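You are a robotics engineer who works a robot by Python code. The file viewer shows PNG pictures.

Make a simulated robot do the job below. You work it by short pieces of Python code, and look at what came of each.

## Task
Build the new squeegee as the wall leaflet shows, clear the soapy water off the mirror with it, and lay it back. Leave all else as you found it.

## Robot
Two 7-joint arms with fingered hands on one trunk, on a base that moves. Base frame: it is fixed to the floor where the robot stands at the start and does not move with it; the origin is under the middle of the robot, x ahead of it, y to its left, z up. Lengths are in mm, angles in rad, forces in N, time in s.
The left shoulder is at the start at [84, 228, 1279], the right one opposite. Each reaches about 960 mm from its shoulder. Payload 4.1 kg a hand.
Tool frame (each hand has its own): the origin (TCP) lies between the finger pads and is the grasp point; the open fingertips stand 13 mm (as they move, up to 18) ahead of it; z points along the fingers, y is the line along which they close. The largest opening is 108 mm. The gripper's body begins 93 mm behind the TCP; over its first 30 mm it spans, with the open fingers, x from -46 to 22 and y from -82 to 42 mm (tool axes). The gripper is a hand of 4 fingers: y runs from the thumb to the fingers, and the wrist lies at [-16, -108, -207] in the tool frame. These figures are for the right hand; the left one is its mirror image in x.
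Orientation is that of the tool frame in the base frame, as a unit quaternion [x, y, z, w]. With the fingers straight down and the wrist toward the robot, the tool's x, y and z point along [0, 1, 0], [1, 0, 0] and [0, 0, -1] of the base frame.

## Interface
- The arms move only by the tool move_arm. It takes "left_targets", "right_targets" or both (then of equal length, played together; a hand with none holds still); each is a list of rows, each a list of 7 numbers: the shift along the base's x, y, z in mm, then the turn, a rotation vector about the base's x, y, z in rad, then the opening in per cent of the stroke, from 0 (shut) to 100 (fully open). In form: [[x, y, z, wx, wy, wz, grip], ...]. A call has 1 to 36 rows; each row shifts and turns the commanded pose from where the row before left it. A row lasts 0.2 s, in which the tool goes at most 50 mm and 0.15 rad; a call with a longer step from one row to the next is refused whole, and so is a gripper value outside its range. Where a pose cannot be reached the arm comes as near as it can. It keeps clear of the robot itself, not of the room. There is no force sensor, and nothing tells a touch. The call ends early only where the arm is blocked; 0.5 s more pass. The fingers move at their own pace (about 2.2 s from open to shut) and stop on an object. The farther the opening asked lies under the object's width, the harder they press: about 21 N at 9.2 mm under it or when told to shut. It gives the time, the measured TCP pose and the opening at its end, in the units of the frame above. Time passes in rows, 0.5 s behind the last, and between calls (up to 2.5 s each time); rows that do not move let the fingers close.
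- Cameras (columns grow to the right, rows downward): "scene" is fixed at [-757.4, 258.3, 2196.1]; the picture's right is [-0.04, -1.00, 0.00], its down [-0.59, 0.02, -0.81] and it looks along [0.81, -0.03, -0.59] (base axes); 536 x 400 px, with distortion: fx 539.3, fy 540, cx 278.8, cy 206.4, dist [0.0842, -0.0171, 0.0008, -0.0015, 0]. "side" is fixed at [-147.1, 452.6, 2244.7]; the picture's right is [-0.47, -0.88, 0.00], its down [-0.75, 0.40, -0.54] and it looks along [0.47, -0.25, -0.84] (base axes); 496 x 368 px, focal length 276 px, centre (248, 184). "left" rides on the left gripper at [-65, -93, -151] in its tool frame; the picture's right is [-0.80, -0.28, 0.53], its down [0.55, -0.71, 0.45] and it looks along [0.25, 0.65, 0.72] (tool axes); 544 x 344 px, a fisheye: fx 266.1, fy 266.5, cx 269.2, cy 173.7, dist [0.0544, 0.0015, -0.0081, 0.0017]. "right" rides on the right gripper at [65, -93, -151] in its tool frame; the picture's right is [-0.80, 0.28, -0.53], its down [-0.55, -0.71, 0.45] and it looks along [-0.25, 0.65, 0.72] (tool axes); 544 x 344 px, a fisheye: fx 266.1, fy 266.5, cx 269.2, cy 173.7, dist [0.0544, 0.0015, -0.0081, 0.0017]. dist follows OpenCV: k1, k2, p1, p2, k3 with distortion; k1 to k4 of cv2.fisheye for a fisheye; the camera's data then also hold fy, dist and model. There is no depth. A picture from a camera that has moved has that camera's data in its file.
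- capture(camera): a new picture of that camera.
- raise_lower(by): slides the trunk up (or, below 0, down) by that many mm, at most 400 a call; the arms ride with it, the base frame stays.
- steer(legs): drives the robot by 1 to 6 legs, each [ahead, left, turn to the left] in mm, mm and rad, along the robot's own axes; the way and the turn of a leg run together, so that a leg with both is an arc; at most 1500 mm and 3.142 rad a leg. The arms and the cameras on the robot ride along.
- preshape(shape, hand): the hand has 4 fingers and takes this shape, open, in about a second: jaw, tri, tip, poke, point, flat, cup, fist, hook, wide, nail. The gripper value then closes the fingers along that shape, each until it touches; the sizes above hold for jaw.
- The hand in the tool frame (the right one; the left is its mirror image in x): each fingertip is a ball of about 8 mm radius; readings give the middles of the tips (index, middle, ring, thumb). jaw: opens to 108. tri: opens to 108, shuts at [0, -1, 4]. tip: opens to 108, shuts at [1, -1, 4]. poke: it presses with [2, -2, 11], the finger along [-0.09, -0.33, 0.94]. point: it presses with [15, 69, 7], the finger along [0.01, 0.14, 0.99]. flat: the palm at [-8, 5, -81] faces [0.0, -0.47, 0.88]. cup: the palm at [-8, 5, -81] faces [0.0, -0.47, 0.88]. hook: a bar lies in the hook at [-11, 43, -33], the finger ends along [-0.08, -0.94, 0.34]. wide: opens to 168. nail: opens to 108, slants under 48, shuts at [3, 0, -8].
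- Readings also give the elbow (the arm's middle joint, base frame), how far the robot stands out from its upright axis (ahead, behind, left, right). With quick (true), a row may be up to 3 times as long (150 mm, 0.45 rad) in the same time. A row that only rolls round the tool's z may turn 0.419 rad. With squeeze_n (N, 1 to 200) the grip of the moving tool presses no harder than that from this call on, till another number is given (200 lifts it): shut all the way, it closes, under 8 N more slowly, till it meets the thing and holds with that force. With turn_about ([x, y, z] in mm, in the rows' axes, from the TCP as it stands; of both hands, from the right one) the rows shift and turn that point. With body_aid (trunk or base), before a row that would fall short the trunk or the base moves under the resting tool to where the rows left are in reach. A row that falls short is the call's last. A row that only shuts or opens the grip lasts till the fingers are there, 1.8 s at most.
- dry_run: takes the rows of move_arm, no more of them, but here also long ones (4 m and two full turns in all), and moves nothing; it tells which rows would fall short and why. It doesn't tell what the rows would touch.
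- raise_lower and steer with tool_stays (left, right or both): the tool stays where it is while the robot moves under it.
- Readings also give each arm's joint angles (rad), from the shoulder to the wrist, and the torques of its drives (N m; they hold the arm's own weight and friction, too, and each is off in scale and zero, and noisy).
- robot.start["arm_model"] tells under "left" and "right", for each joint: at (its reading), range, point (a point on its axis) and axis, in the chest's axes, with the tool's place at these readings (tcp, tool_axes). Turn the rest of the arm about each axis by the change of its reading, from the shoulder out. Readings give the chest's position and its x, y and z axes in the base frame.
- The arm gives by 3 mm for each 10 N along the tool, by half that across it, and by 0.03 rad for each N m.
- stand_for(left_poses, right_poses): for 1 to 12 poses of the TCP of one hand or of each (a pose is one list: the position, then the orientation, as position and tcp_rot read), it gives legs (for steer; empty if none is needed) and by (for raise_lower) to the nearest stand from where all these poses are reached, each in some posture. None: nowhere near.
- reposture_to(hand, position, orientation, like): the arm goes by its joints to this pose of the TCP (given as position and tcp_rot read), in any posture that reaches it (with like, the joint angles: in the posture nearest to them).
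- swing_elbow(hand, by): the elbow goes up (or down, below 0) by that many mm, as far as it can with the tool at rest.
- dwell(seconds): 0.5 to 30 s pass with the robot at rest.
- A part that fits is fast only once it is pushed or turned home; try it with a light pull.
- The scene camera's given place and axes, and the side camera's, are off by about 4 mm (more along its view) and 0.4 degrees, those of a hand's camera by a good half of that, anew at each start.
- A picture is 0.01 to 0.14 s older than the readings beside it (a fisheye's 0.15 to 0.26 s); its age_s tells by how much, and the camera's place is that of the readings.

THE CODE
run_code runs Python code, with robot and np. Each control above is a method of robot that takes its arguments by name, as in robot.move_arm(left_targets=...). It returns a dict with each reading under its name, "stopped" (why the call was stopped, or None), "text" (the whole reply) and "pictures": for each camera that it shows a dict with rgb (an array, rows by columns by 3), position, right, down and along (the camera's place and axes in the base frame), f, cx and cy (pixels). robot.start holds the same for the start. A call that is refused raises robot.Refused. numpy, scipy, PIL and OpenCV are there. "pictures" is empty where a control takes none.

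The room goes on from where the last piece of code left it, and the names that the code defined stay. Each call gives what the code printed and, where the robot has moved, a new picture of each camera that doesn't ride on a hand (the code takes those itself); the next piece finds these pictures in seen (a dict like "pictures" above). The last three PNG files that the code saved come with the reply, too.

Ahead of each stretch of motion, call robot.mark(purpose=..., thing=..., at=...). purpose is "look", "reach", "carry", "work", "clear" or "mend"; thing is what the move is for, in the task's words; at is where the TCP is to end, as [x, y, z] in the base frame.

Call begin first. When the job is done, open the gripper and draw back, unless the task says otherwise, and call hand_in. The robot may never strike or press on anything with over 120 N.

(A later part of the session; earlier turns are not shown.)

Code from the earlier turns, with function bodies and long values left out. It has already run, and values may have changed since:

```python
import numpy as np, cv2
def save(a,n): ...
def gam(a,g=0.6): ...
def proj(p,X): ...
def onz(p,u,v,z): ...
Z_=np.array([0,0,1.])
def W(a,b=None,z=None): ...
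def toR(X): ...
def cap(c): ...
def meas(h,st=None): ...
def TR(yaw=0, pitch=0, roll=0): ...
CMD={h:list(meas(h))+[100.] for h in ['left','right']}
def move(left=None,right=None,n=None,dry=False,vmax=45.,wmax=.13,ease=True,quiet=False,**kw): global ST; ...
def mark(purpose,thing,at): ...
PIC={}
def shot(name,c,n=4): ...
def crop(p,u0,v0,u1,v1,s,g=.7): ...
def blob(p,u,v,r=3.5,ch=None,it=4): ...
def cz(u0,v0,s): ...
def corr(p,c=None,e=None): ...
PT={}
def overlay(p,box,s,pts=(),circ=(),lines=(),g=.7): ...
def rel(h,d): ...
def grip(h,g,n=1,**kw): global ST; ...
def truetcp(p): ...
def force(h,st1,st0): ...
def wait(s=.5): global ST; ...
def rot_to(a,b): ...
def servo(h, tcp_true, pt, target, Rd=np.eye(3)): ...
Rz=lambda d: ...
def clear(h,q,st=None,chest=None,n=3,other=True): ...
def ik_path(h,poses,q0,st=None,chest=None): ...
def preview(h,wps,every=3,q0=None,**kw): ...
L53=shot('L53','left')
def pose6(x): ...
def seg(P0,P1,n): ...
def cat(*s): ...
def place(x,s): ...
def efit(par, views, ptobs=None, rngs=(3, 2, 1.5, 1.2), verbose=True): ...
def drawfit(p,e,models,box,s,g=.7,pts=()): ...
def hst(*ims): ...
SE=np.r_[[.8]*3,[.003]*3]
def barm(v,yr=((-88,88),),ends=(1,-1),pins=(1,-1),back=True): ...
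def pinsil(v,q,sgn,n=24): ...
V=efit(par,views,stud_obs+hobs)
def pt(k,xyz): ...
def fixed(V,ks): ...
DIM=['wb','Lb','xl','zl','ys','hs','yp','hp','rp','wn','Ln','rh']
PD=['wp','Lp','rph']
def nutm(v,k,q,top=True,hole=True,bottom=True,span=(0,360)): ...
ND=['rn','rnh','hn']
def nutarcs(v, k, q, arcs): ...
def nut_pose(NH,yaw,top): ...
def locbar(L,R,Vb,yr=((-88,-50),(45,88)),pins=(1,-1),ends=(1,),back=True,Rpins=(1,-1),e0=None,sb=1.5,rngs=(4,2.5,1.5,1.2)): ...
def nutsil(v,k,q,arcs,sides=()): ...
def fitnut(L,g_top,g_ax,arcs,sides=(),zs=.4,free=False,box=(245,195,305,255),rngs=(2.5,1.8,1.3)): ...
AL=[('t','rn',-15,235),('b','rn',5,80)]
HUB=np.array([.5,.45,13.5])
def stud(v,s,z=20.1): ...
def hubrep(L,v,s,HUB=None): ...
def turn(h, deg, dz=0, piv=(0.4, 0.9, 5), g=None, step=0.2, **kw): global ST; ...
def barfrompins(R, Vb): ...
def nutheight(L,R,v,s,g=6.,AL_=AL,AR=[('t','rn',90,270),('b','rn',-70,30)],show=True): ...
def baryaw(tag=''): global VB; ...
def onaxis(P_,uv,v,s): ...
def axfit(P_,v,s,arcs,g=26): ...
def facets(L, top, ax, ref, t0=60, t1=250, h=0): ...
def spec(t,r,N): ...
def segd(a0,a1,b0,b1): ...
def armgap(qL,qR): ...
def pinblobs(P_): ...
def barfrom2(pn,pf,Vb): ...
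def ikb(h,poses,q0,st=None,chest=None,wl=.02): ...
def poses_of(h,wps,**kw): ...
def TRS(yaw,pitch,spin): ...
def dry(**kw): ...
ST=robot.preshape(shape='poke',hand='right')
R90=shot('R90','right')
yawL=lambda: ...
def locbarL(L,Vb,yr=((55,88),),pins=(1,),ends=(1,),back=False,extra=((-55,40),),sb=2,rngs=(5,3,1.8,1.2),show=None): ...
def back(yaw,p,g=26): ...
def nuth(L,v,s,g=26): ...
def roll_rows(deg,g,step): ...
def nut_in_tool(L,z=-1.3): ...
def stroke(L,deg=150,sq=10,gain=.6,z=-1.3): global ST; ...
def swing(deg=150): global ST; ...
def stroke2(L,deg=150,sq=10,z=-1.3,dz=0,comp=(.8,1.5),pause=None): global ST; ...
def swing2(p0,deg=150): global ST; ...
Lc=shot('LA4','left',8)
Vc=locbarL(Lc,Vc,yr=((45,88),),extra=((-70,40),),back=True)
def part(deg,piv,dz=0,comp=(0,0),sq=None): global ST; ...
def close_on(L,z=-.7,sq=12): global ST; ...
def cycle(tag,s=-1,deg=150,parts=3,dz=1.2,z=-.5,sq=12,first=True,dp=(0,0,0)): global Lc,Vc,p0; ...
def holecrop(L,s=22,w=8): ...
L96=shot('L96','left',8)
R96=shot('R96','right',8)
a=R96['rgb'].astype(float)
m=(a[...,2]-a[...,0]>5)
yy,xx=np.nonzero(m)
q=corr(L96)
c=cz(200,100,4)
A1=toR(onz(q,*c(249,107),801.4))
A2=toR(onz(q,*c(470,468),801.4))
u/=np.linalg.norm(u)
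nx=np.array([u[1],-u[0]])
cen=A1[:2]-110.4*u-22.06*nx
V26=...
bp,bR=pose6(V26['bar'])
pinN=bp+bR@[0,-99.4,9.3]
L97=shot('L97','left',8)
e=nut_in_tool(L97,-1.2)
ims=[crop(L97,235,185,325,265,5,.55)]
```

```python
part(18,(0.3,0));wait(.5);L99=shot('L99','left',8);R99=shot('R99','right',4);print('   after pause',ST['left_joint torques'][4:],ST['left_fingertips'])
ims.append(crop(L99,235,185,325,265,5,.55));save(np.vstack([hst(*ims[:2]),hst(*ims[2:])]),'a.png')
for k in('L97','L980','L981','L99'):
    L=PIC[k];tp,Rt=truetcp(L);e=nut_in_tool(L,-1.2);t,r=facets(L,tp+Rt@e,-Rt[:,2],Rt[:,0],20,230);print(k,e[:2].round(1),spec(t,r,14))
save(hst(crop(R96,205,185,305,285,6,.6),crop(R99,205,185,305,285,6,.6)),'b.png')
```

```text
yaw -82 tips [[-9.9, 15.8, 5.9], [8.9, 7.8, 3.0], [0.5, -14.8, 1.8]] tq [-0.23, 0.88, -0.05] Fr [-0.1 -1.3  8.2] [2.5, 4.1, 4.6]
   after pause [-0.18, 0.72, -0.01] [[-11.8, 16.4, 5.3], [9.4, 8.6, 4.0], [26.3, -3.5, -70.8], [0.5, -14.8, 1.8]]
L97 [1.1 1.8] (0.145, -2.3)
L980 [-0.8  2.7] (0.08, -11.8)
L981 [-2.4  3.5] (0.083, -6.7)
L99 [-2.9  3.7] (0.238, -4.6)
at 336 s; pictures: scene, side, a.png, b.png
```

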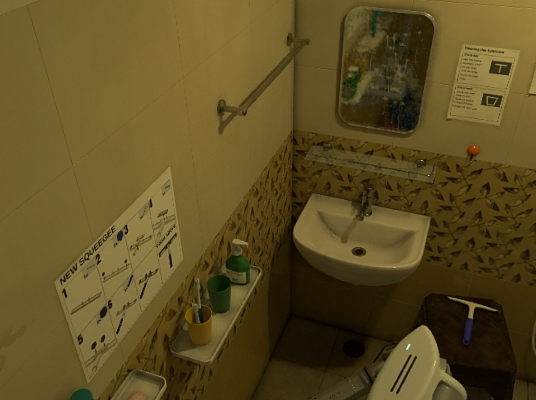

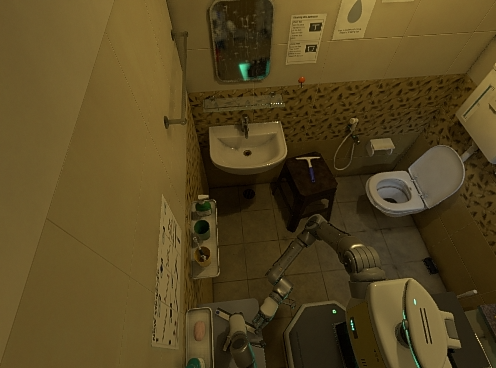

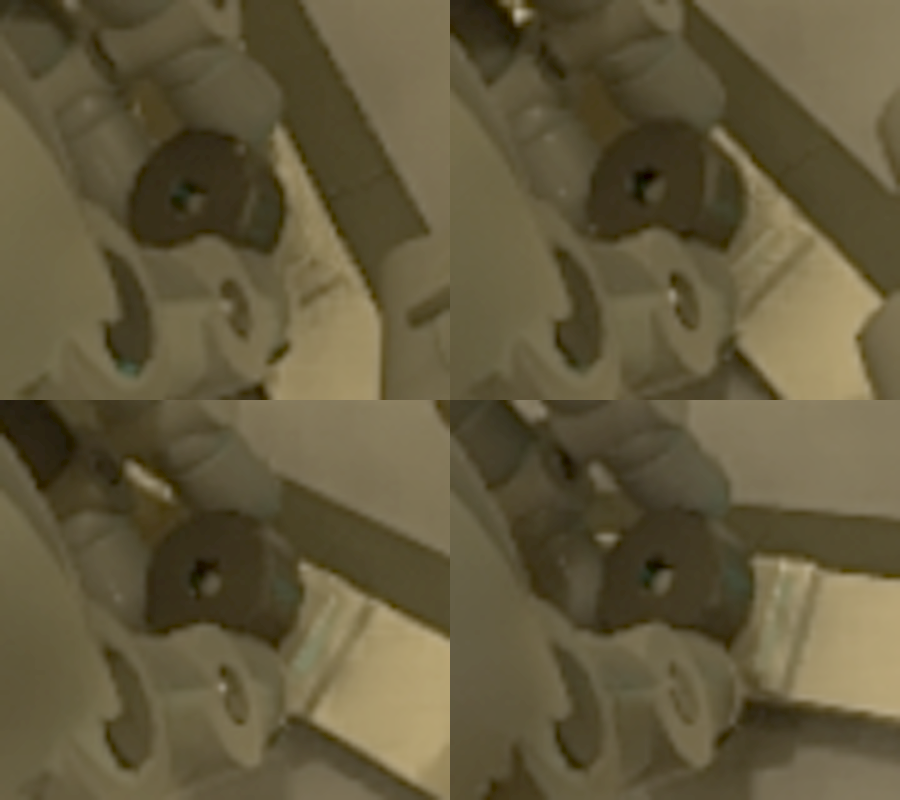

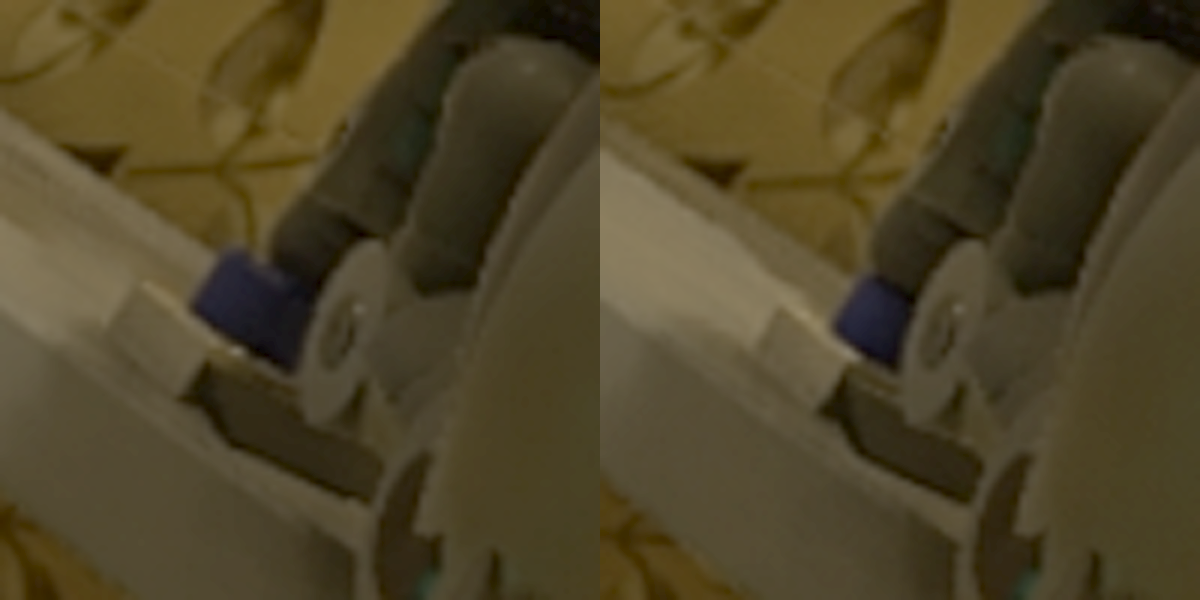

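```python
mark('clear','first black nut',rel('left',[0,0,25]))
grip('left',29)
nB=PT['nutB'];print(toR(nB))
err=meas('left')[0]-CMD['left'][0];print('offset',toR(err))
wps=[(rel('left',[0,0,24]),TR(-78)),(W(-330,395,862),TR(-55)),(W(-441.2,398.5,841)-err*[0,0,1],TR(-38))]
o=preview('left',wps)
mark('reach','second black nut',W(-441.2,398.5,818))
move(left=wps,vmax=38)
wait(.6)
L100=shot('L100','left')
save(crop(L100,180,130,400,344,5,.6),'a.png')
```

```text
left pos [-174.2  386.6  829.6] err [-0.2  0.2  2.2] rot err mrad [ 2.5 -3.7 10.3] gap 30.8 elbow [-537.1  320.7 1260.8] q [1.573, 0.349, -2.176, 1.588, 0.255, -0.065, 1.395]
   tips [[-9.6, 23.8, 4.2], [10.5, 24.5, 4.5], [26.7, -7.4, -59.6], [2.1, -23.8, 3.9]] tq [23.26, 5.59, 7.4, -1.71, 0.01, 0.28, 0.07]
[-441.2  398.5  818.6]
offset [-0.2  0.2  2.2]
0 [1.6, 0.35, -2.18, 1.61, 0.28, -0.08, 1.42] err 0.000 [-534.  321. 1271.] [(59, 'wrist', 'soapshelf'), (67, 'flange', 'soapshelf'), (78, 'wrist', 'bottle')]
3 [1.53, 0.63, -2.14, 1.86, 0.21, -0.33, 1.51] err 0.000 [-641.  306. 1277.] [(78, 'flange', 'soapshelf'), (83, 'wrist', 'soapshelf'), (84, 'palm', 'soapshelf')]
6 [1.4, 0.89, -2.1, 1.99, 0.12, -0.49, 1.61] err 0.000 [-742.  259. 1261.] [(95, 'palm', 'soapshelf'), (102, 'palm', 'table'), (104, 'flange', 'soapshelf')]
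8 [1.33, 0.98, -2.08, 2.0, 0.07, -0.53, 1.65] err 0.001 [-774.  236. 1252.] [(92, 'palm', 'table'), (105, 'palm', 'tap'), (106, 'flange', 'tap')]
rows 10 clock 340.5
left pos [-440.5  397.5  841.8] err [ 0.7 -1.   3. ] rot err mrad [-0.3 -2.   9.7] gap 30.8 elbow [-774.   238.5 1256.2] q [1.335, 0.981, -2.094, 2.018, 0.056, -0.55, 1.677]
   tips [[-10.0, 24.6, 4.1], [10.5, 24.5, 4.5], [26.7, -7.4, -59.6], [2.1, -23.8, 3.9]] tq [19.83, 5.93, 7.12, 1.42, -0.46, 0.0, 0.1]
at 341 s; pictures: scene, side, a.png
```

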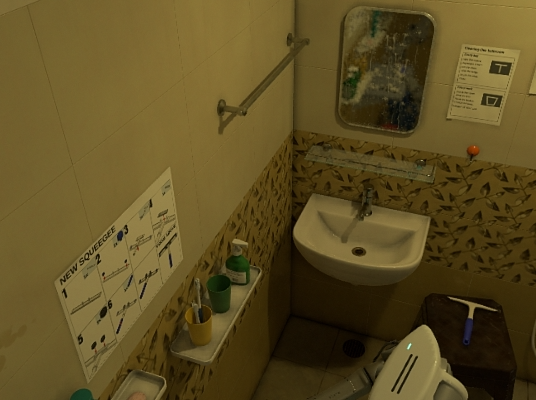

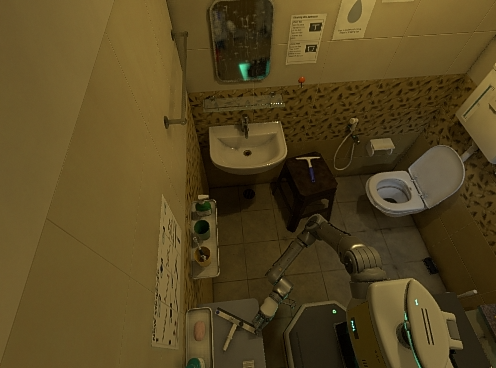

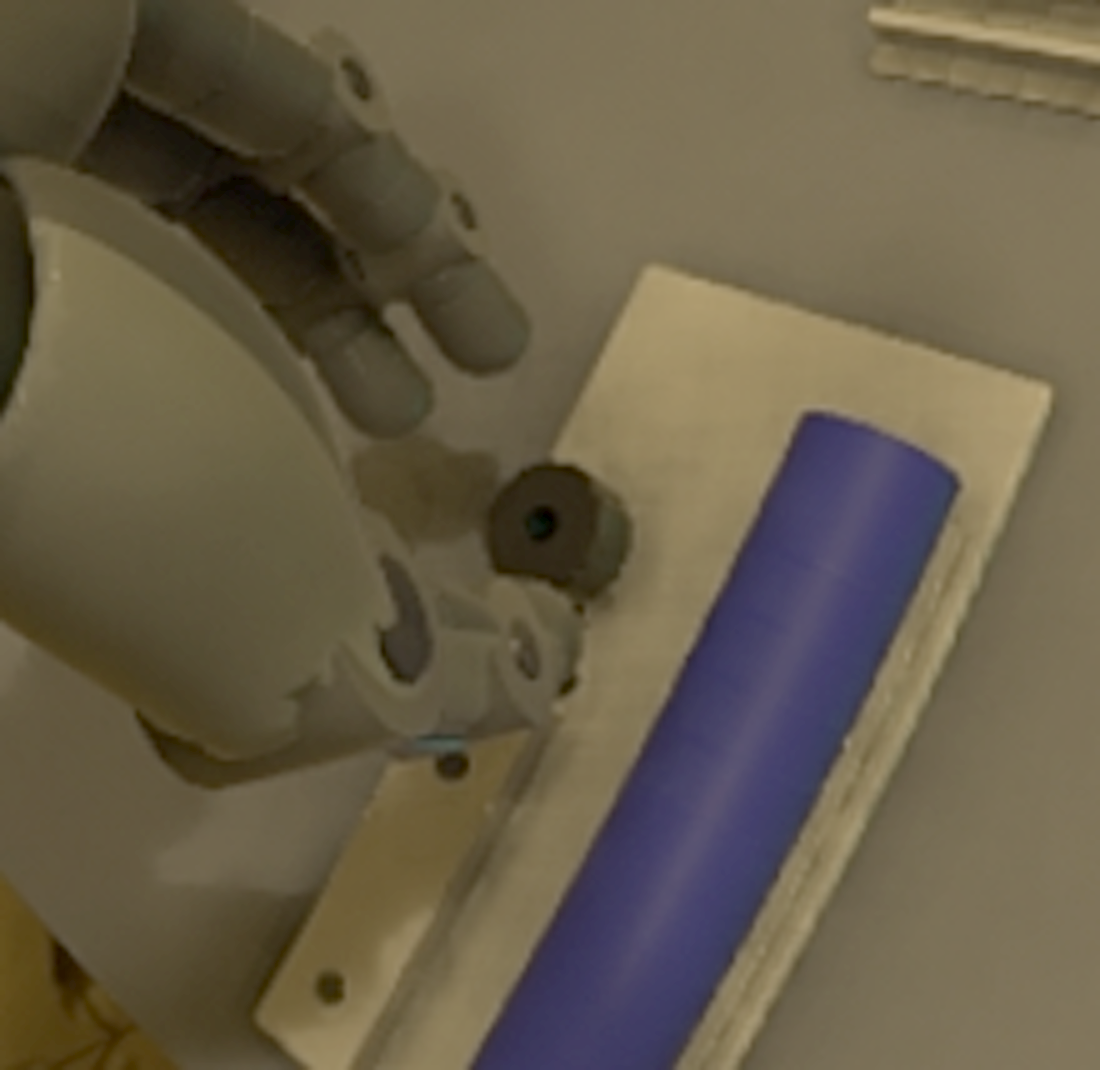

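```python
c=cz(180,130,5)
par=dict(nA=(np.r_[toR(nB)[:2],818.7,0,0,0],np.r_[.4,.4,.2,1e-4,1e-4,1e-4]),eL=(np.zeros(6),SE*1.5),**fixed(V,ND))
fx=lambda k:(lambda v:PT[k])
obs=[(L100,'eL',pt('nA',(0,0,0)),blob(L100,*c(540,522),r=4),.3),(L100,'eL',fx('blkA'),blob(L100,*c(452,765),r=4),.5),(L100,'eL',fx('trayFR'),c(650,262),.6),(L100,'eL',fx('trayNR'),c(1053,385),.6)]
m=lambda v:nutsil(v,'nA',corr(L100),[('t','rn',30,250),('b','rn',-10,75)])
v=efit(par,[(L100,'eL',m)],ptobs=obs,rngs=(3,2,1.5),verbose=False)
L100['e']=v['eL'];tp,Rt=truetcp(L100);nA=pose6(v['nA'])[0];print(toR(v['eL'][:3]),'tcp',toR(tp),'nut in tool',Rt.T@(nA-tp),[(proj(corr(L100),o[2](v))-o[3]).round(1).tolist() for o in obs])
d=nA-(tp+Rt@[.4,.3,-1.0]);print(toR(d))
move(left=[(CMD['left'][0]+d*[1,1,.3],None,26),(CMD['left'][0]+d,None,26)],vmax=8)
wait(.5)
L101=shot('L101','left');print(nut_in_tool(L101,-1))
save(crop(L101,200,160,330,290,7,.6),'a.png')
```

```text
[-0.2  0.5 -0.5] tcp [-440.3  397.3  841.6] nut in tool [ 1.4  0.3 22.9] [[-0.1, 0.3], [0.1, -0.2], [-0.1, -0.2], [0.0, 0.5]]
[ -0.7   0.6 -23.9]
rows 5 clock 342.6
left pos [-441.7  397.7  816.9] err [ 0.3 -1.4  2. ] rot err mrad [-0.3 -2.   9.7] gap 28.5 elbow [-772.7  235.  1234.6] q [1.271, 0.956, -2.066, 1.962, 0.024, -0.541, 1.674]
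   tips [[-9.0, 21.2, 4.0], [10.3, 21.0, 5.3], [26.7, -7.4, -59.6], [1.5, -21.9, 2.8]] tq [18.87, 7.0, 7.1, 1.68, -0.61, -0.01, 0.09]
[ 0.4  0.7 -1. ]
at 343 s; pictures: scene, side, a.png
```

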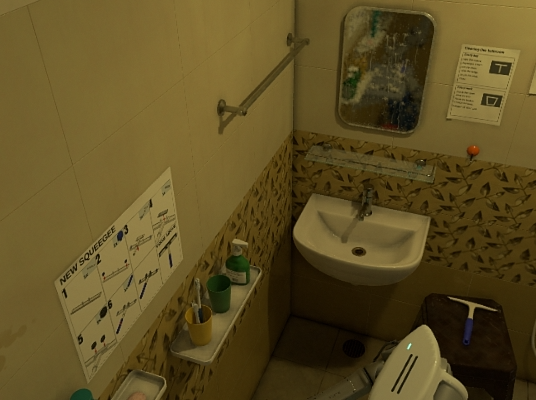

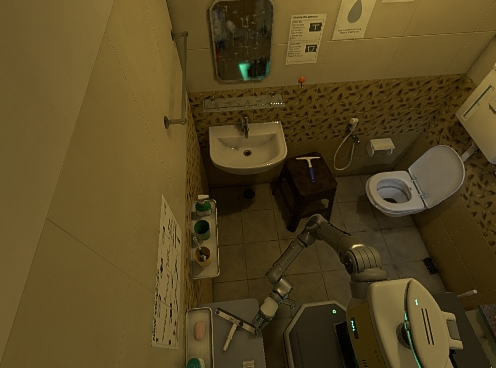

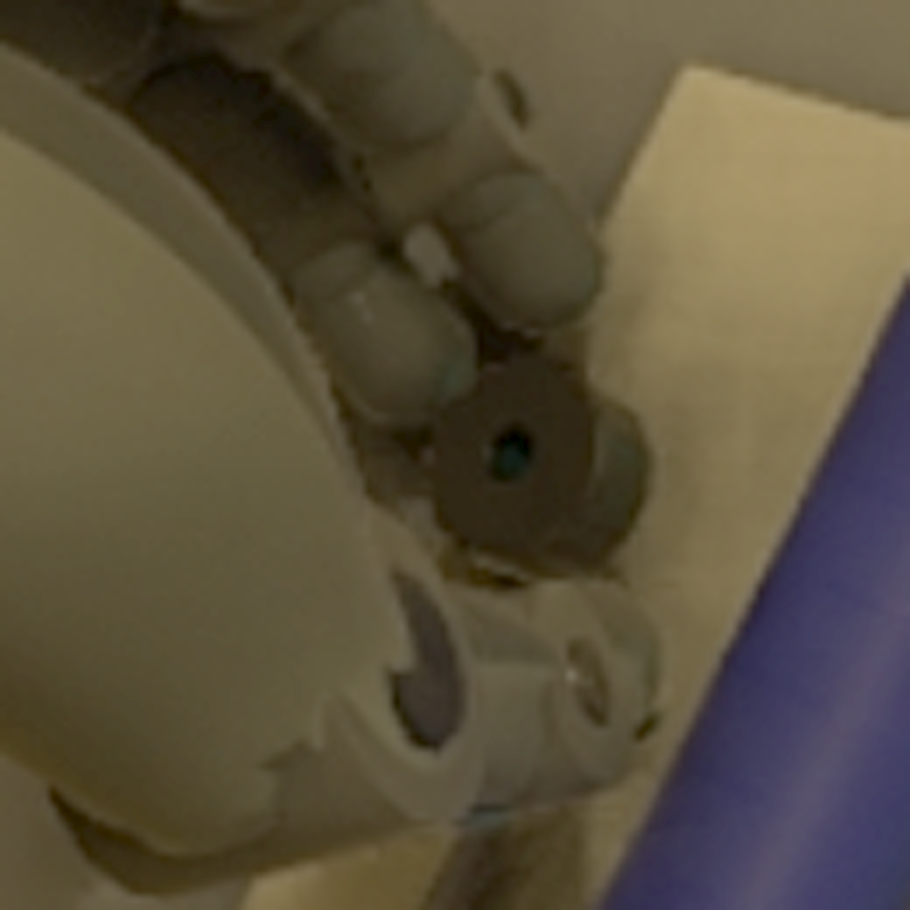

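```python
grip('left',0,squeeze_n=6);wait(.7)
L102=shot('L102','left');L102['e']=L101['e']=L100['e']
sF=stud(V26,1);mark('carry','second black nut onto the far stud',sF+[0,0,5])
err=meas('left')[0]-CMD['left'][0]
p=sF+[0,0,6]-TR(66)@HUB-[0,0,2.5]
wps=[(rel('left',[0,0,26]),),(W(-400,404,856),TR(-25)),(p+W(-12,0,10),TR(62)),(p,TR(66))]
o=ikb('left',poses_of('left',wps,vmax=32)[::2],ST['left_joint angles']);print(min(armgap(q,ST['right_joint angles'])[0] for q,e in o),min(clear('left',q)[0] for q,e in o))
move(left=wps,vmax=32,squeeze_n=8)
wait(.6)
L103=shot('L103','left',8)
V27=locbarL(L103,V26,yr=((45,88),),extra=((-70,40),),back=True,show=(170,110,460,344));hubrep(L103,V27,1)
ims=[]
for L in(L101,L102,L103):
    nh,v,im=fitnut(L,np.array([.4,.8,-1.2]),np.array([.03,.05,-1.]),AL,(1,));ims.append(im);print(nut_in_tool(L,-1.2))
save(hst(*ims),'b.png')
```

```text
left pos [-441.7  397.6  817. ] err [ 0.2 -1.5  2.1] rot err mrad [-0.3 -2.   9.7] gap 15.9 elbow [-772.7  235.  1234.6] q [1.271, 0.956, -2.066, 1.962, 0.023, -0.541, 1.674]
   tips [[-8.9, 15.6, 3.7], [9.2, 13.4, 3.9], [27.2, -6.3, -65.9], [0.4, -17.3, 3.5]] tq [19.09, 6.56, 6.97, 1.47, -0.53, 0.08, 0.09]
(86, 'wrist', 'palm') (45, 'cam', 'cupshelf')
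rows 17 clock 350.1
left pos [-152.1  429.4  846.8] err [ 1.5 -0.2  1.6] rot err mrad [-1.3  7.1  6. ] gap 13.8 elbow [-373.3  266.4 1159.1] q [1.381, -0.145, -1.627, 1.105, 1.143, -1.812, 2.721]
   tips [[-9.8, 15.4, 4.5], [10.6, 12.3, 4.7], [27.8, -4.6, -70.7], [-0.1, -14.5, 2.3]] tq [20.75, 1.61, 6.76, -0.52, -0.97, -0.73, 0.09]
bar [-164.3, 406.6, 808.1] -24.0 eL [-0.1, 0.2, 1.6]
hub - stud top [1.17, 1.33, 5.95] axis [-0.01, 0.018, 1.0]
top [0.24, 1.05, -1.26] axis [-0.023, 0.089, -0.996] hub [0.57, -0.25, 13.38] [10.38, 2.87, 10.47]
[ 0.3  0.5 -1.2]
top [0.2, 1.37, -1.26] axis [-0.001, 0.043, -0.999] hub [0.22, 0.74, 13.42] [10.38, 2.87, 10.47]
[-0.1  1.  -1.2]
top [-0.24, 1.7, -1.13] axis [-0.015, 0.041, -0.999] hub [-0.02, 1.11, 13.56] [10.38, 2.87, 10.47]
[ 0.2  1.9 -1.2]
at 351 s; pictures: scene, side, a.png, b.png
```

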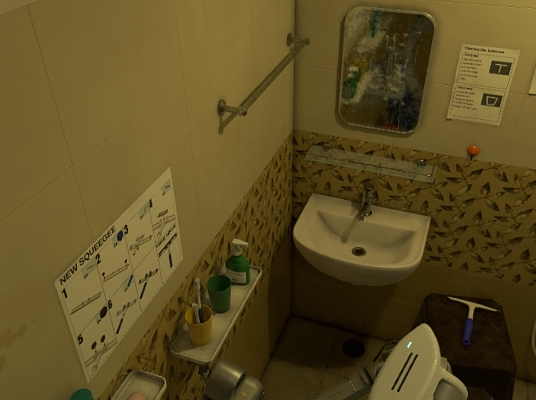

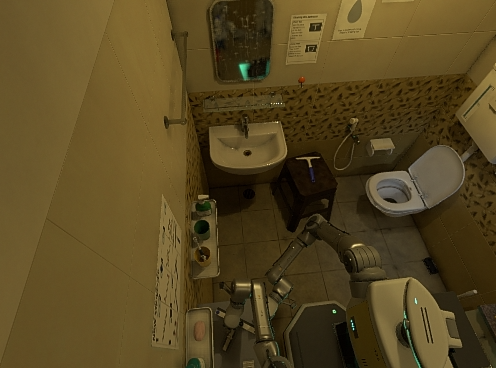

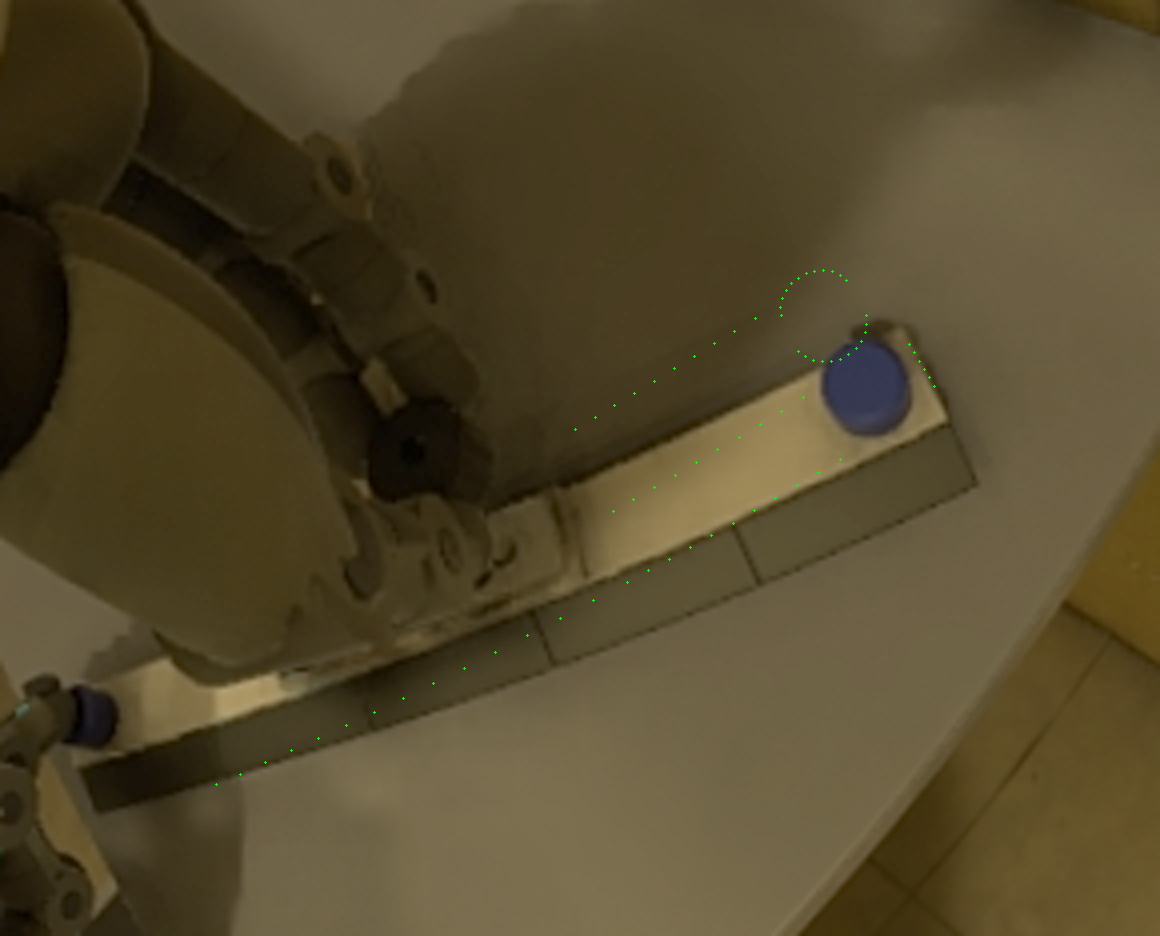

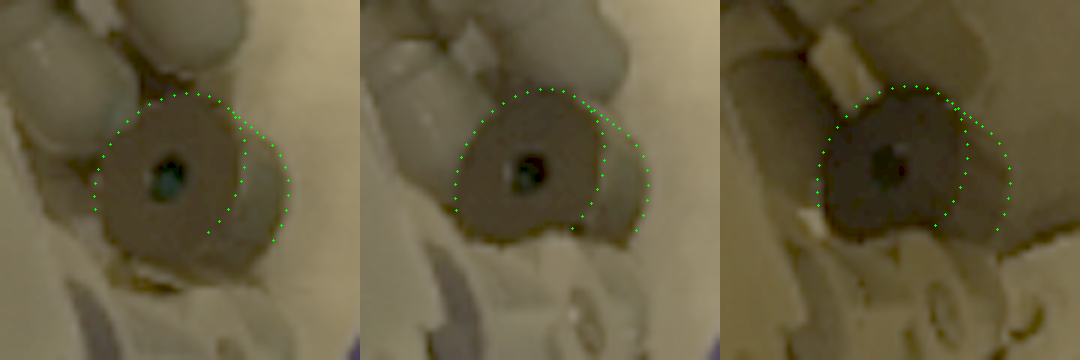

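```python
def barfromlip(L,far,near,Vb):
    L.pop('e',None);q=corr(L);A1=toR(onz(q,*far,801.4));A2=toR(onz(q,*near,801.4));u=(A1-A2)[:2];print('len',np.linalg.norm(u));u/=np.linalg.norm(u);nx=np.array([u[1],-u[0]])
    cen=(A1[:2]+A2[:2])/2-22.06*nx;return barfrom2(cen-99*u,cen+99*u,Vb)
c=cz(170,110,4)
g=barfromlip(L103,c(977,484),c(96,813),V26)
KW=dict(yr=((45,88),),extra=((-95,40),),back=True,ends=(1,-1))
V27=locbarL(L103,g,show=(170,110,460,344),rngs=(3,2,1.2),**KW)
HUB=np.array([.2,1.5,13.5]);NAX=np.array([0,0,-1.]);hubrep(L103,V27,1)
print(toR(stud(V27,1)),toR(stud(V27,-1)))
```

```text
len 217.60474854220192
bar [-158.1, 403.4, 808.1] -30.6 eL [0.2, 0.3, 0.7]
hub - stud top [-8.16, 6.42, 5.01] axis [0.02, 0.013, 1.0]
[-145.7  424.   828.2] [-170.3  382.5  828.2]
at 351 s; pictures: a.png
```

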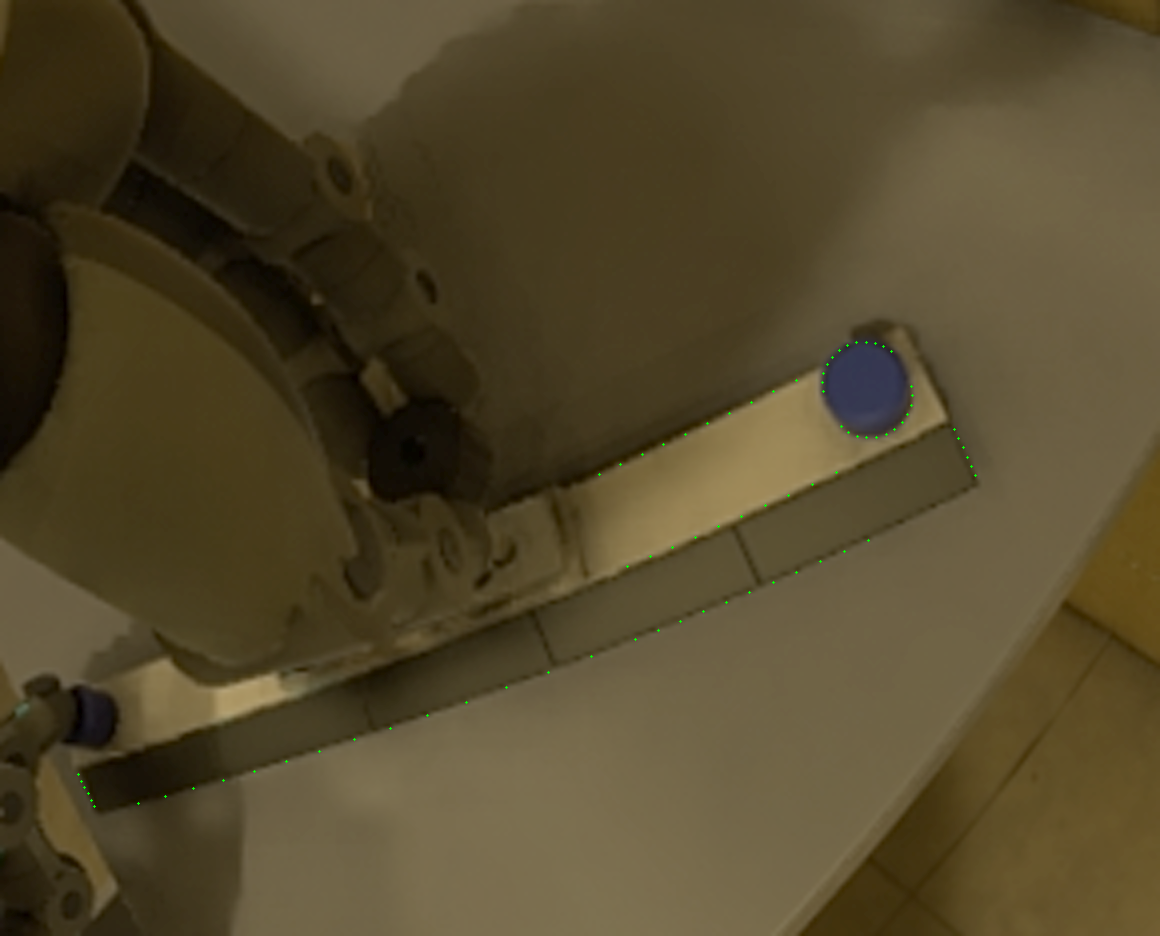

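```python
def locbar2(L,Vb,show=None,yr=((45,88),),extra=((-95,40),),back=True,ends=(1,-1),pins=(1,),rngs=(4,2.5,1.5,1.2),quiet=False):
    par=dict(eL=(np.zeros(6),np.r_[[.8,.8,3],[.003]*3]),bar=(Vb['bar'],np.r_[3,3,.05,.001,.003,.04]),**fixed(V,DIM+PD+ND))
    par['bar'][0][2]=808.3
    def mb(v):
        S=[barm(v,yr,ends=ends,back=back)]+[pinsil(v,corr(L),s) for s in pins]
        for y0,y1 in extra: S.append(place(v['bar'],seg((v['xl'],y0,-v['zl']),(v['xl'],y1,-v['zl']),25)))
        return cat(*S)
    v=efit(par,[(L,'eL',mb)],rngs=rngs,verbose=False);L['e']=v['eL'];v['_m']=mb(v)[0]
    if not quiet: print('bar',v['bar'][:3].round(1).tolist(),round(float(np.degrees(v['bar'][5])),1),'eL',toR(v['eL'][:3]).round(1).tolist())
    if show: save(drawfit(L,v['eL'],[v['_m']],show,4,pts=[stud(v,1),stud(v,1,9.2)]),'a.png')
    return v
V27=locbar2(L103,V27);d=hubrep(L103,V27,1)
tp,Rt=truetcp(L103)
p,Rn=servo('left',tp,tp+Rt@HUB,stud(V27,1)+[0,0,2],rot_to(Rt@NAX,pose6(V27['bar'])[1][:,2]))
move(left=[(p+[0,0,2.5],Rn),(p,Rn)],n=4)
wait(.6)
L104=shot('L104','left',8);V28=locbar2(L104,V27,show=(170,110,460,344));hubrep(L104,V28,1);print(nut_in_tool(L104,-1.2))
nh,v,im=fitnut(L104,np.array([.2,1.5,-1.2]),np.array([.0,.04,-1.]),AL,(1,));save(crop(L104,245,195,325,275,9,.45),'b.png')
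```

```text
bar [-158.3, 403.2, 808.3] -30.6 eL [0.0, 0.0, 1.0]
hub - stud top [-8.11, 6.37, 5.17] axis [0.019, 0.011, 1.0]
rows 4 clock 352.0
left pos [-145.7  422.7  844.2] err [-0.  -0.4  2.2] rot err mrad [1.2 4.3 9.9] gap 13.4 elbow [-368.5  266.  1169. ] q [1.41, -0.157, -1.674, 1.121, 1.189, -1.773, 2.773]
   tips [[-9.8, 13.5, 4.2], [10.6, 12.3, 4.7], [27.8, -4.6, -70.7], [-0.1, -14.5, 2.3]] tq [20.5, 2.84, 6.65, -0.49, -1.06, -0.67, 0.08]
bar [-158.9, 402.6, 808.3] -30.6 eL [0.0, 0.0, -0.1]
hub - stud top [0.09, -0.07, 2.41] axis [0.007, -0.008, 1.0]
[ 1.6  8.5 -1.2]
top [0.21, 1.14, -1.08] axis [0.02, 0.049, -0.999] hub [-0.08, 0.42, 13.59] [10.38, 2.87, 10.47]
at 353 s; pictures: scene, side, a.png, b.png
```

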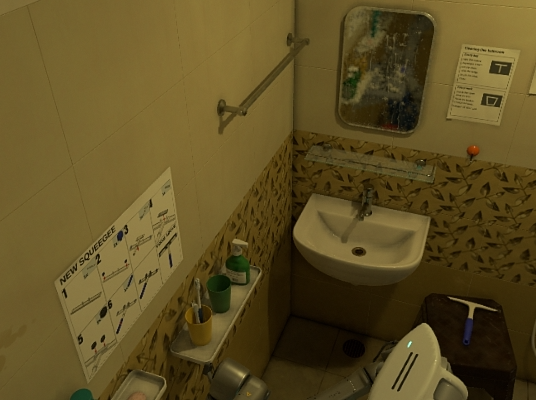

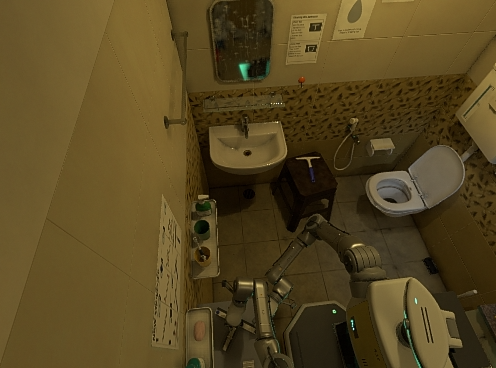

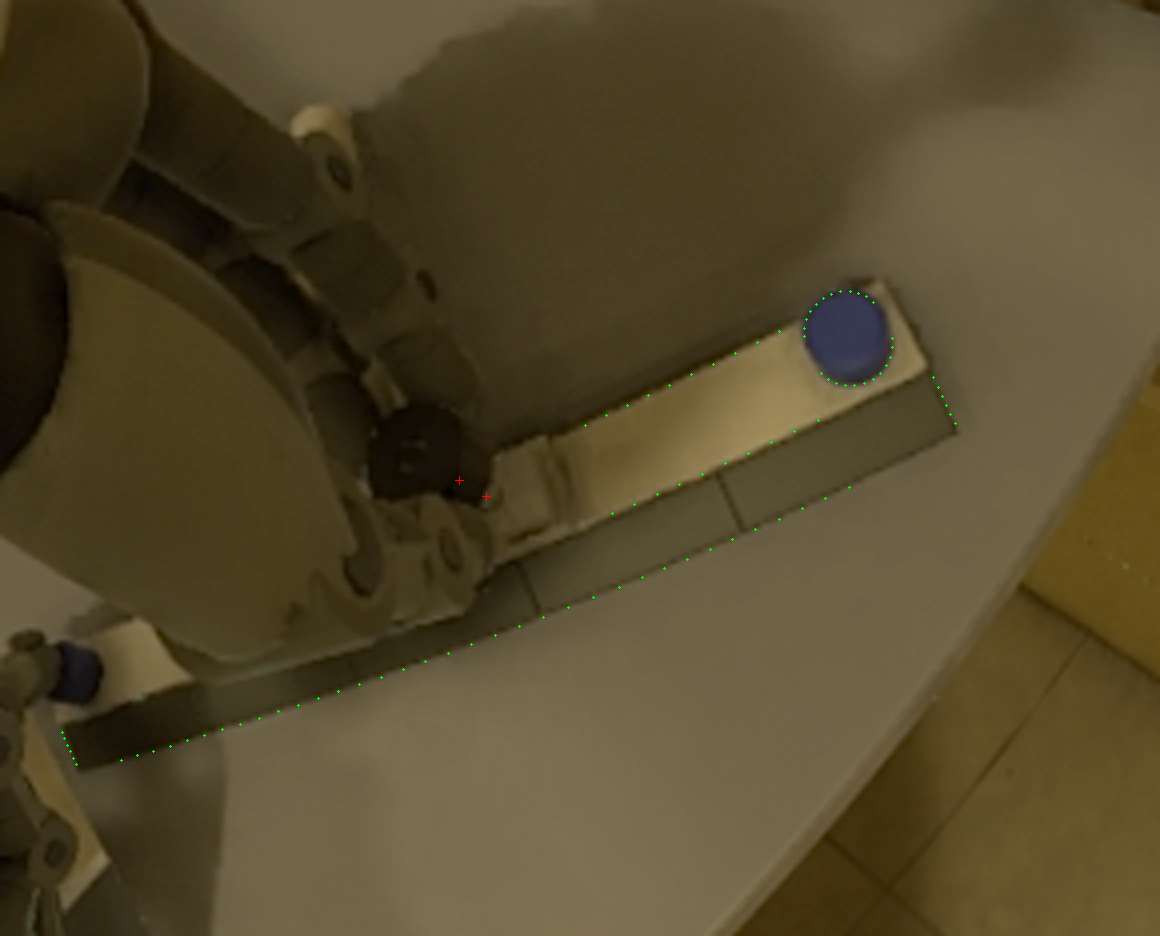

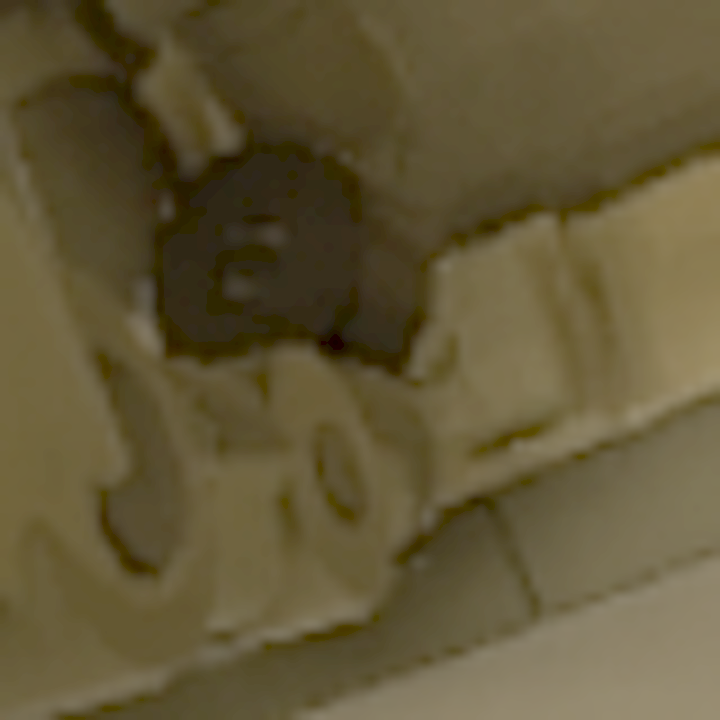

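```python
HUB=np.array([.2,1.0,13.5])
move(left=[(rel('left',[-.6,0,-1]),),(rel('left',[-.6,0,-6.5]),)],n=4)
wait(.5)
L105=shot('L105','left',8);V29=locbar2(L105,V28);hubrep(L105,V29,1);print('F',force('left',L105['st'],L104['st']))
nh,v,im=fitnut(L105,np.array([.2,1.2,-1.2]),np.array([.0,.04,-1.]),AL,(1,));save(hst(crop(L104,245,195,325,275,8,.45),crop(L105,245,195,325,275,8,.45)),'b.png')
```

```text
rows 4 clock 353.9
left pos [-144.6  422.5  837.9] err [ 1.7 -0.6  2.4] rot err mrad [1.2 4.3 9.9] gap 13.9 elbow [-368.3  262.2 1161.3] q [1.4, -0.162, -1.682, 1.105, 1.182, -1.763, 2.766]
   tips [[-9.8, 13.5, 4.2], [10.6, 12.3, 4.7], [27.8, -4.6, -70.7], [-0.1, -14.5, 2.3]] tq [20.27, 2.42, 6.65, -0.49, -1.06, -0.61, 0.12]
bar [-158.2, 402.7, 808.3] -30.4 eL [-0.0, -0.0, 0.7]
hub - stud top [-0.29, -0.24, -3.15] axis [-0.007, -0.012, 1.0]
F [0.1 0.1 0.2]
top [0.11, 1.04, -1.2] axis [0.02, 0.067, -0.998] hub [-0.18, 0.05, 13.47] [10.38, 2.87, 10.47]
at 354 s; pictures: scene, side, b.png
```

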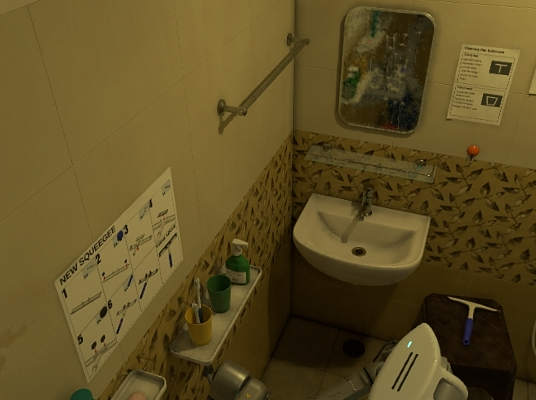

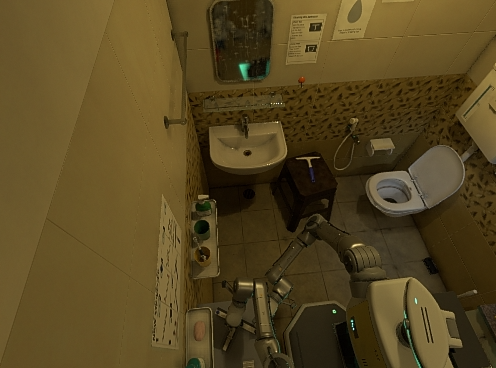

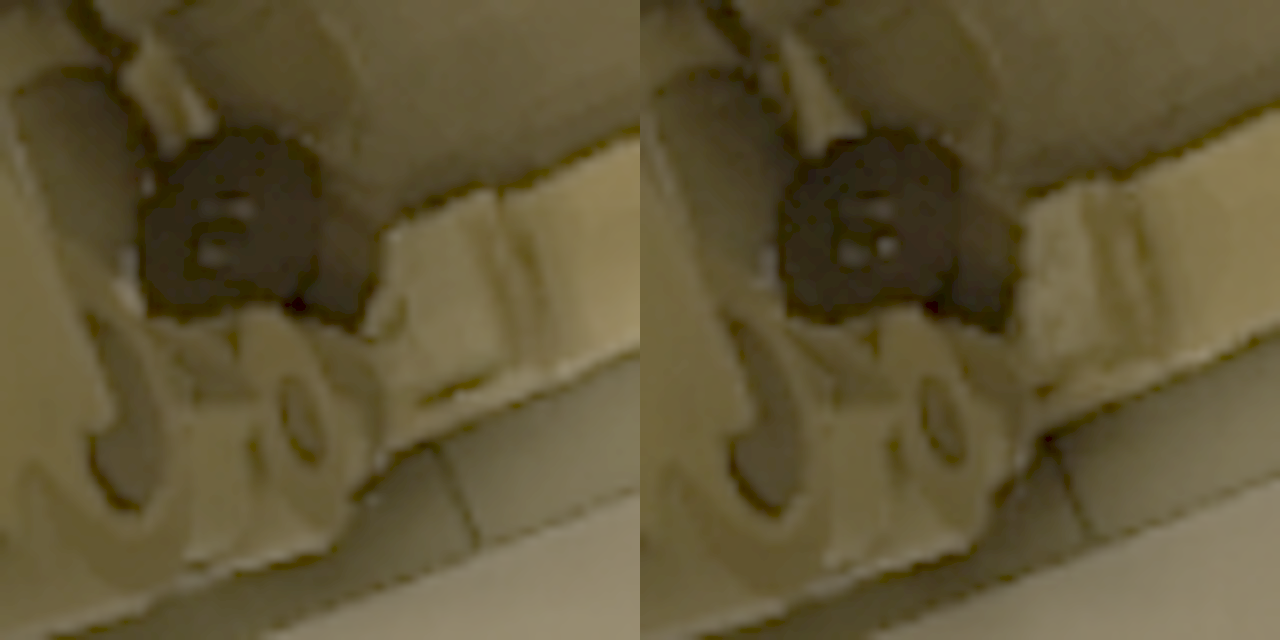

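```python
oo=ik_path('left',[(W(-146,423,832),TR(y)) for y in list(range(60,-70,-15))+[-72,-78,-84]],ST['left_joint angles'])
print([(clear('left',q)[0],armgap(q,ST['right_joint angles'])[0][0]) for q,e in oo[-5:]])
mark('work','screw the second black nut onto the far stud',rel('left',[0,0,-7]))
move(left=[(rel('left',[0,0,-6.6]),TR(66))],n=3)
wait(.5)
L106=shot('L106','left',8);V30=locbar2(L106,V29);hubrep(L106,V30,1);print('F',force('left',L106['st'],L104['st']))
p0=CMD['left'][0].copy()
for k in range(2): part(71,(.1,1.0),dz=.3,comp=(.4,.75),sq=9)
L107=shot('L107','left',4);S=cap('side');save(crop(S,170,280,330,368,7),'b.png');save(gam(L107['rgb'],.7),'a.png')
```

```text
[((76, 'flange', 'soapshelf'), 65), ((57, 'wrist', 'soapshelf'), 76), ((36, 'wrist', 'soapshelf'), 90), ((25, 'wrist', 'soapshelf'), 97), ((14, 'wrist', 'soapshelf'), 106)]
rows 3 clock 355.5
left pos [-146.8  423.   832.2] err [-0.5 -0.1  3.3] rot err mrad [ 5.7 -0.1 10.5] gap 14.7 elbow [-361.5  258.8 1161.4] q [1.393, -0.178, -1.688, 1.07, 1.183, -1.758, 2.744]
   tips [[-9.8, 13.5, 4.2], [10.6, 12.3, 4.7], [27.8, -4.6, -70.7], [-0.1, -14.5, 2.3]] tq [19.72, 2.2, 5.86, -0.97, -0.93, -0.52, 0.09]
bar [-159.0, 403.3, 808.3] -30.4 eL [0.1, -0.0, 0.8]
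hub - stud top [-0.32, 0.15, -8.49] axis [0.003, -0.0, 1.0]
F [-0.1 -0.   1.9]
yaw -5 tips [[-9.0, 15.0, 4.3], [8.9, 12.0, 3.7], [-0.1, -14.5, 2.3]] tq [-0.62, -0.12, 0.01] Fr [ 0.7 -0.5  8.3] [1.9, 3.7, 3.7]
yaw -76 tips [[-9.0, 15.0, 4.3], [9.1, 12.9, 4.3], [-0.1, -14.5, 2.3]] tq [0.02, 0.89, 0.14] Fr [ 0.4 -2.4  8.4] [1.9, 3.7, 3.7]
at 361 s; pictures: scene, side, b.png, a.png
```

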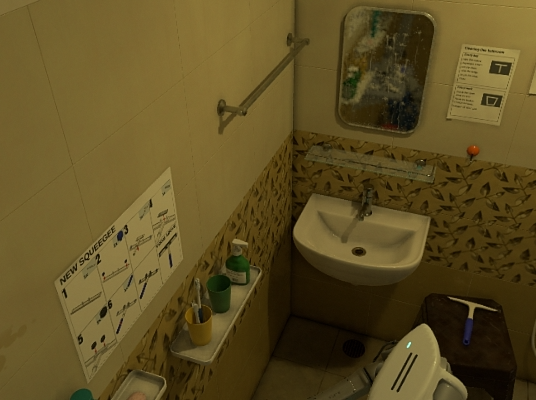

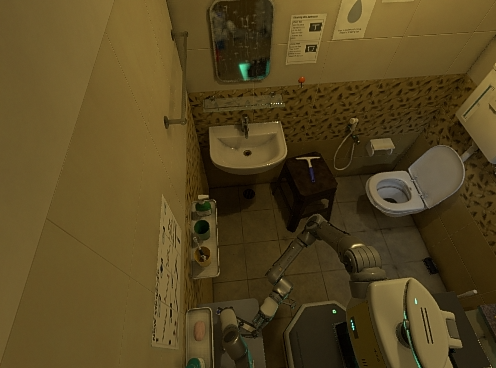

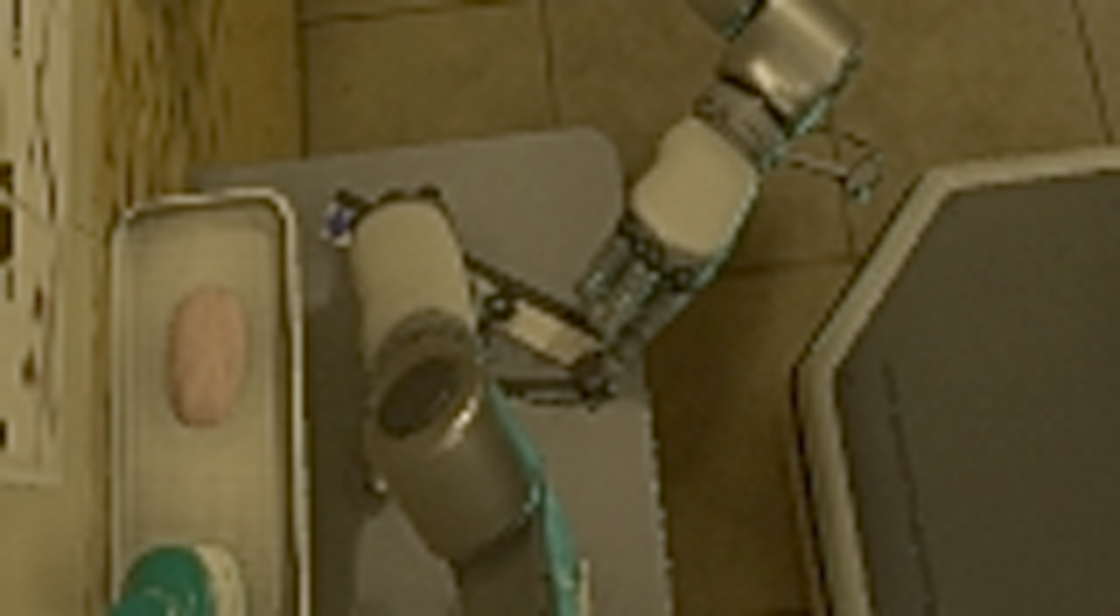

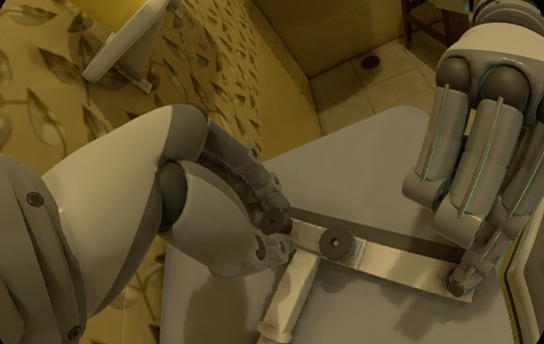

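```python
TURNED=142.;Vc=V30;SEQ2=[]
def cyc2(tag,deg=146,back=146,sq=10,parts=1,zmin=831.0):
    global ST,Vc,p0,TURNED,Lc
    swing2(p0,back);Lc=shot('LB'+tag,'left',8);SEQ2.append(Lc);Vc=locbar2(Lc,Vc,quiet=True)
    htop=26.8-.7*TURNED/360;h=axfit(Lc,Vc,1,[('t','rn',80,235),('b','rn',5,60)],htop)
    tp,Rt=truetcp(Lc);e=Rt.T@(stud(Vc,1,htop)-tp);off=(e-[.3,.2,0])*[1,1,0];dz=max(808.3+htop-1.6,zmin)-tp[2]
    bp,bR=pose6(Vc['bar']);pf=toR(meas('right')[0]+meas('right')[1]@ST['right_fingertips'][0]-(bp+bR@[0,-99.4,9.3]))
    print(tag,'turned',TURNED,'h',h,'bar',Vc['bar'][:2].round(1).tolist(),round(float(np.degrees(Vc['bar'][5])),1),'off',off[:2].round(1).tolist(),'dz',round(dz,1),'finger-pin',pf[:2].round(1).tolist())
    d=CMD['left'][1]@(off*.8)+[0,0,.7*dz];e=e-off*.8
    rows=[[*map(float,d),0,0,0,26. if np.linalg.norm(d)>2 else 0.]]+[[0,0,0,0,0,0,0.]]*2;p0=CMD['left'][0]+d
    n=int(np.ceil(np.radians(deg)/.148))+1;v=np.ones(n);v[0]=v[-1]=.5;f=np.cumsum(v)/v.sum()
    R0_=CMD['left'][1];piv=np.array([e[0],e[1],0]);c=p0+R0_@piv;pp=p0;fp=0
    for t in f:
        Rn=Rz(-deg*t)@R0_;p=c-Rn@piv+W(.8,1.5,.6)*t*deg/146
        rows.append([*map(float,p-pp),0,0,float(np.radians(-deg*(t-fp))),0.]);pp=p;fp=t
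    ST=robot.move_arm(left_targets=rows,squeeze_n=sq);CMD['left']=[pp,Rn,0];TURNED+=deg
    if ST['stopped']: print('STOPPED',ST['text']);return False
    t=np.array(ST['left_fingertips']);print('    end tips',t[[0,1,3]].tolist(),'tq',ST['left_joint torques'][4:],'Fr',force('right',ST,R90['st']))
    shot('LBe'+tag,'left',4)
    return np.linalg.norm(pf[:2])<5.5 and t[1,1]>7 and t[3,1]<-11
for k in range(4):
    if not cyc2(str(k),back=142 if k==0 else 146): print('check');break
save(hst(*[holecrop(PIC[k],14) for k in PIC if k.startswith('LBe')]),'b.png');save(crop(PIC['LBe'+str(k)],230,150,544,344,4),'a.png')
```

```text
0 turned 142.0 h 26.48 bar [-157.2, 402.0] -31.0 off [0.2, -0.3] dz 1.8 finger-pin [-0.4, -0.5]
    end tips [[-9.8, 13.6, 5.2], [8.7, 10.3, 4.2], [0.2, -15.5, 2.4]] tq [0.01, 0.86, 0.15] Fr [ 1.6 -2.8  6.5]
1 turned 288.0 h 27.24 bar [-155.0, 401.5] -31.9 off [-1.3, -4.0] dz 2.6 finger-pin [-1.2, -1.9]
    end tips [[-10.3, 9.4, 3.7], [8.5, 13.6, 3.9], [-0.3, -17.1, 2.7]] tq [-0.02, -0.07, -0.02] Fr [ 3.9  2.5 12.2]
2 turned 434.0 h 25.56 bar [-156.8, 402.7] -30.9 off [-0.7, 1.1] dz -1.0 finger-pin [0.2, -2.6]
    end tips [[-8.5, 13.8, 4.2], [10.1, 11.0, 4.7], [0.5, -16.9, 3.2]] tq [-0.04, 0.4, 0.13] Fr [ 2.  -1.9 12.9]
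3 turned 580.0 h 25.11 bar [-156.9, 401.5] -29.9 off [1.8, 0.4] dz 0.3 finger-pin [-1.7, -1.9]
    end tips [[-10.3, 14.0, 5.4], [10.1, 13.0, 4.3], [-0.6, -16.5, 2.3]] tq [0.04, 0.7, 0.15] Fr [ 0.7 -1.7 12.1]
at 398 s; pictures: scene, side, b.png, a.png
```

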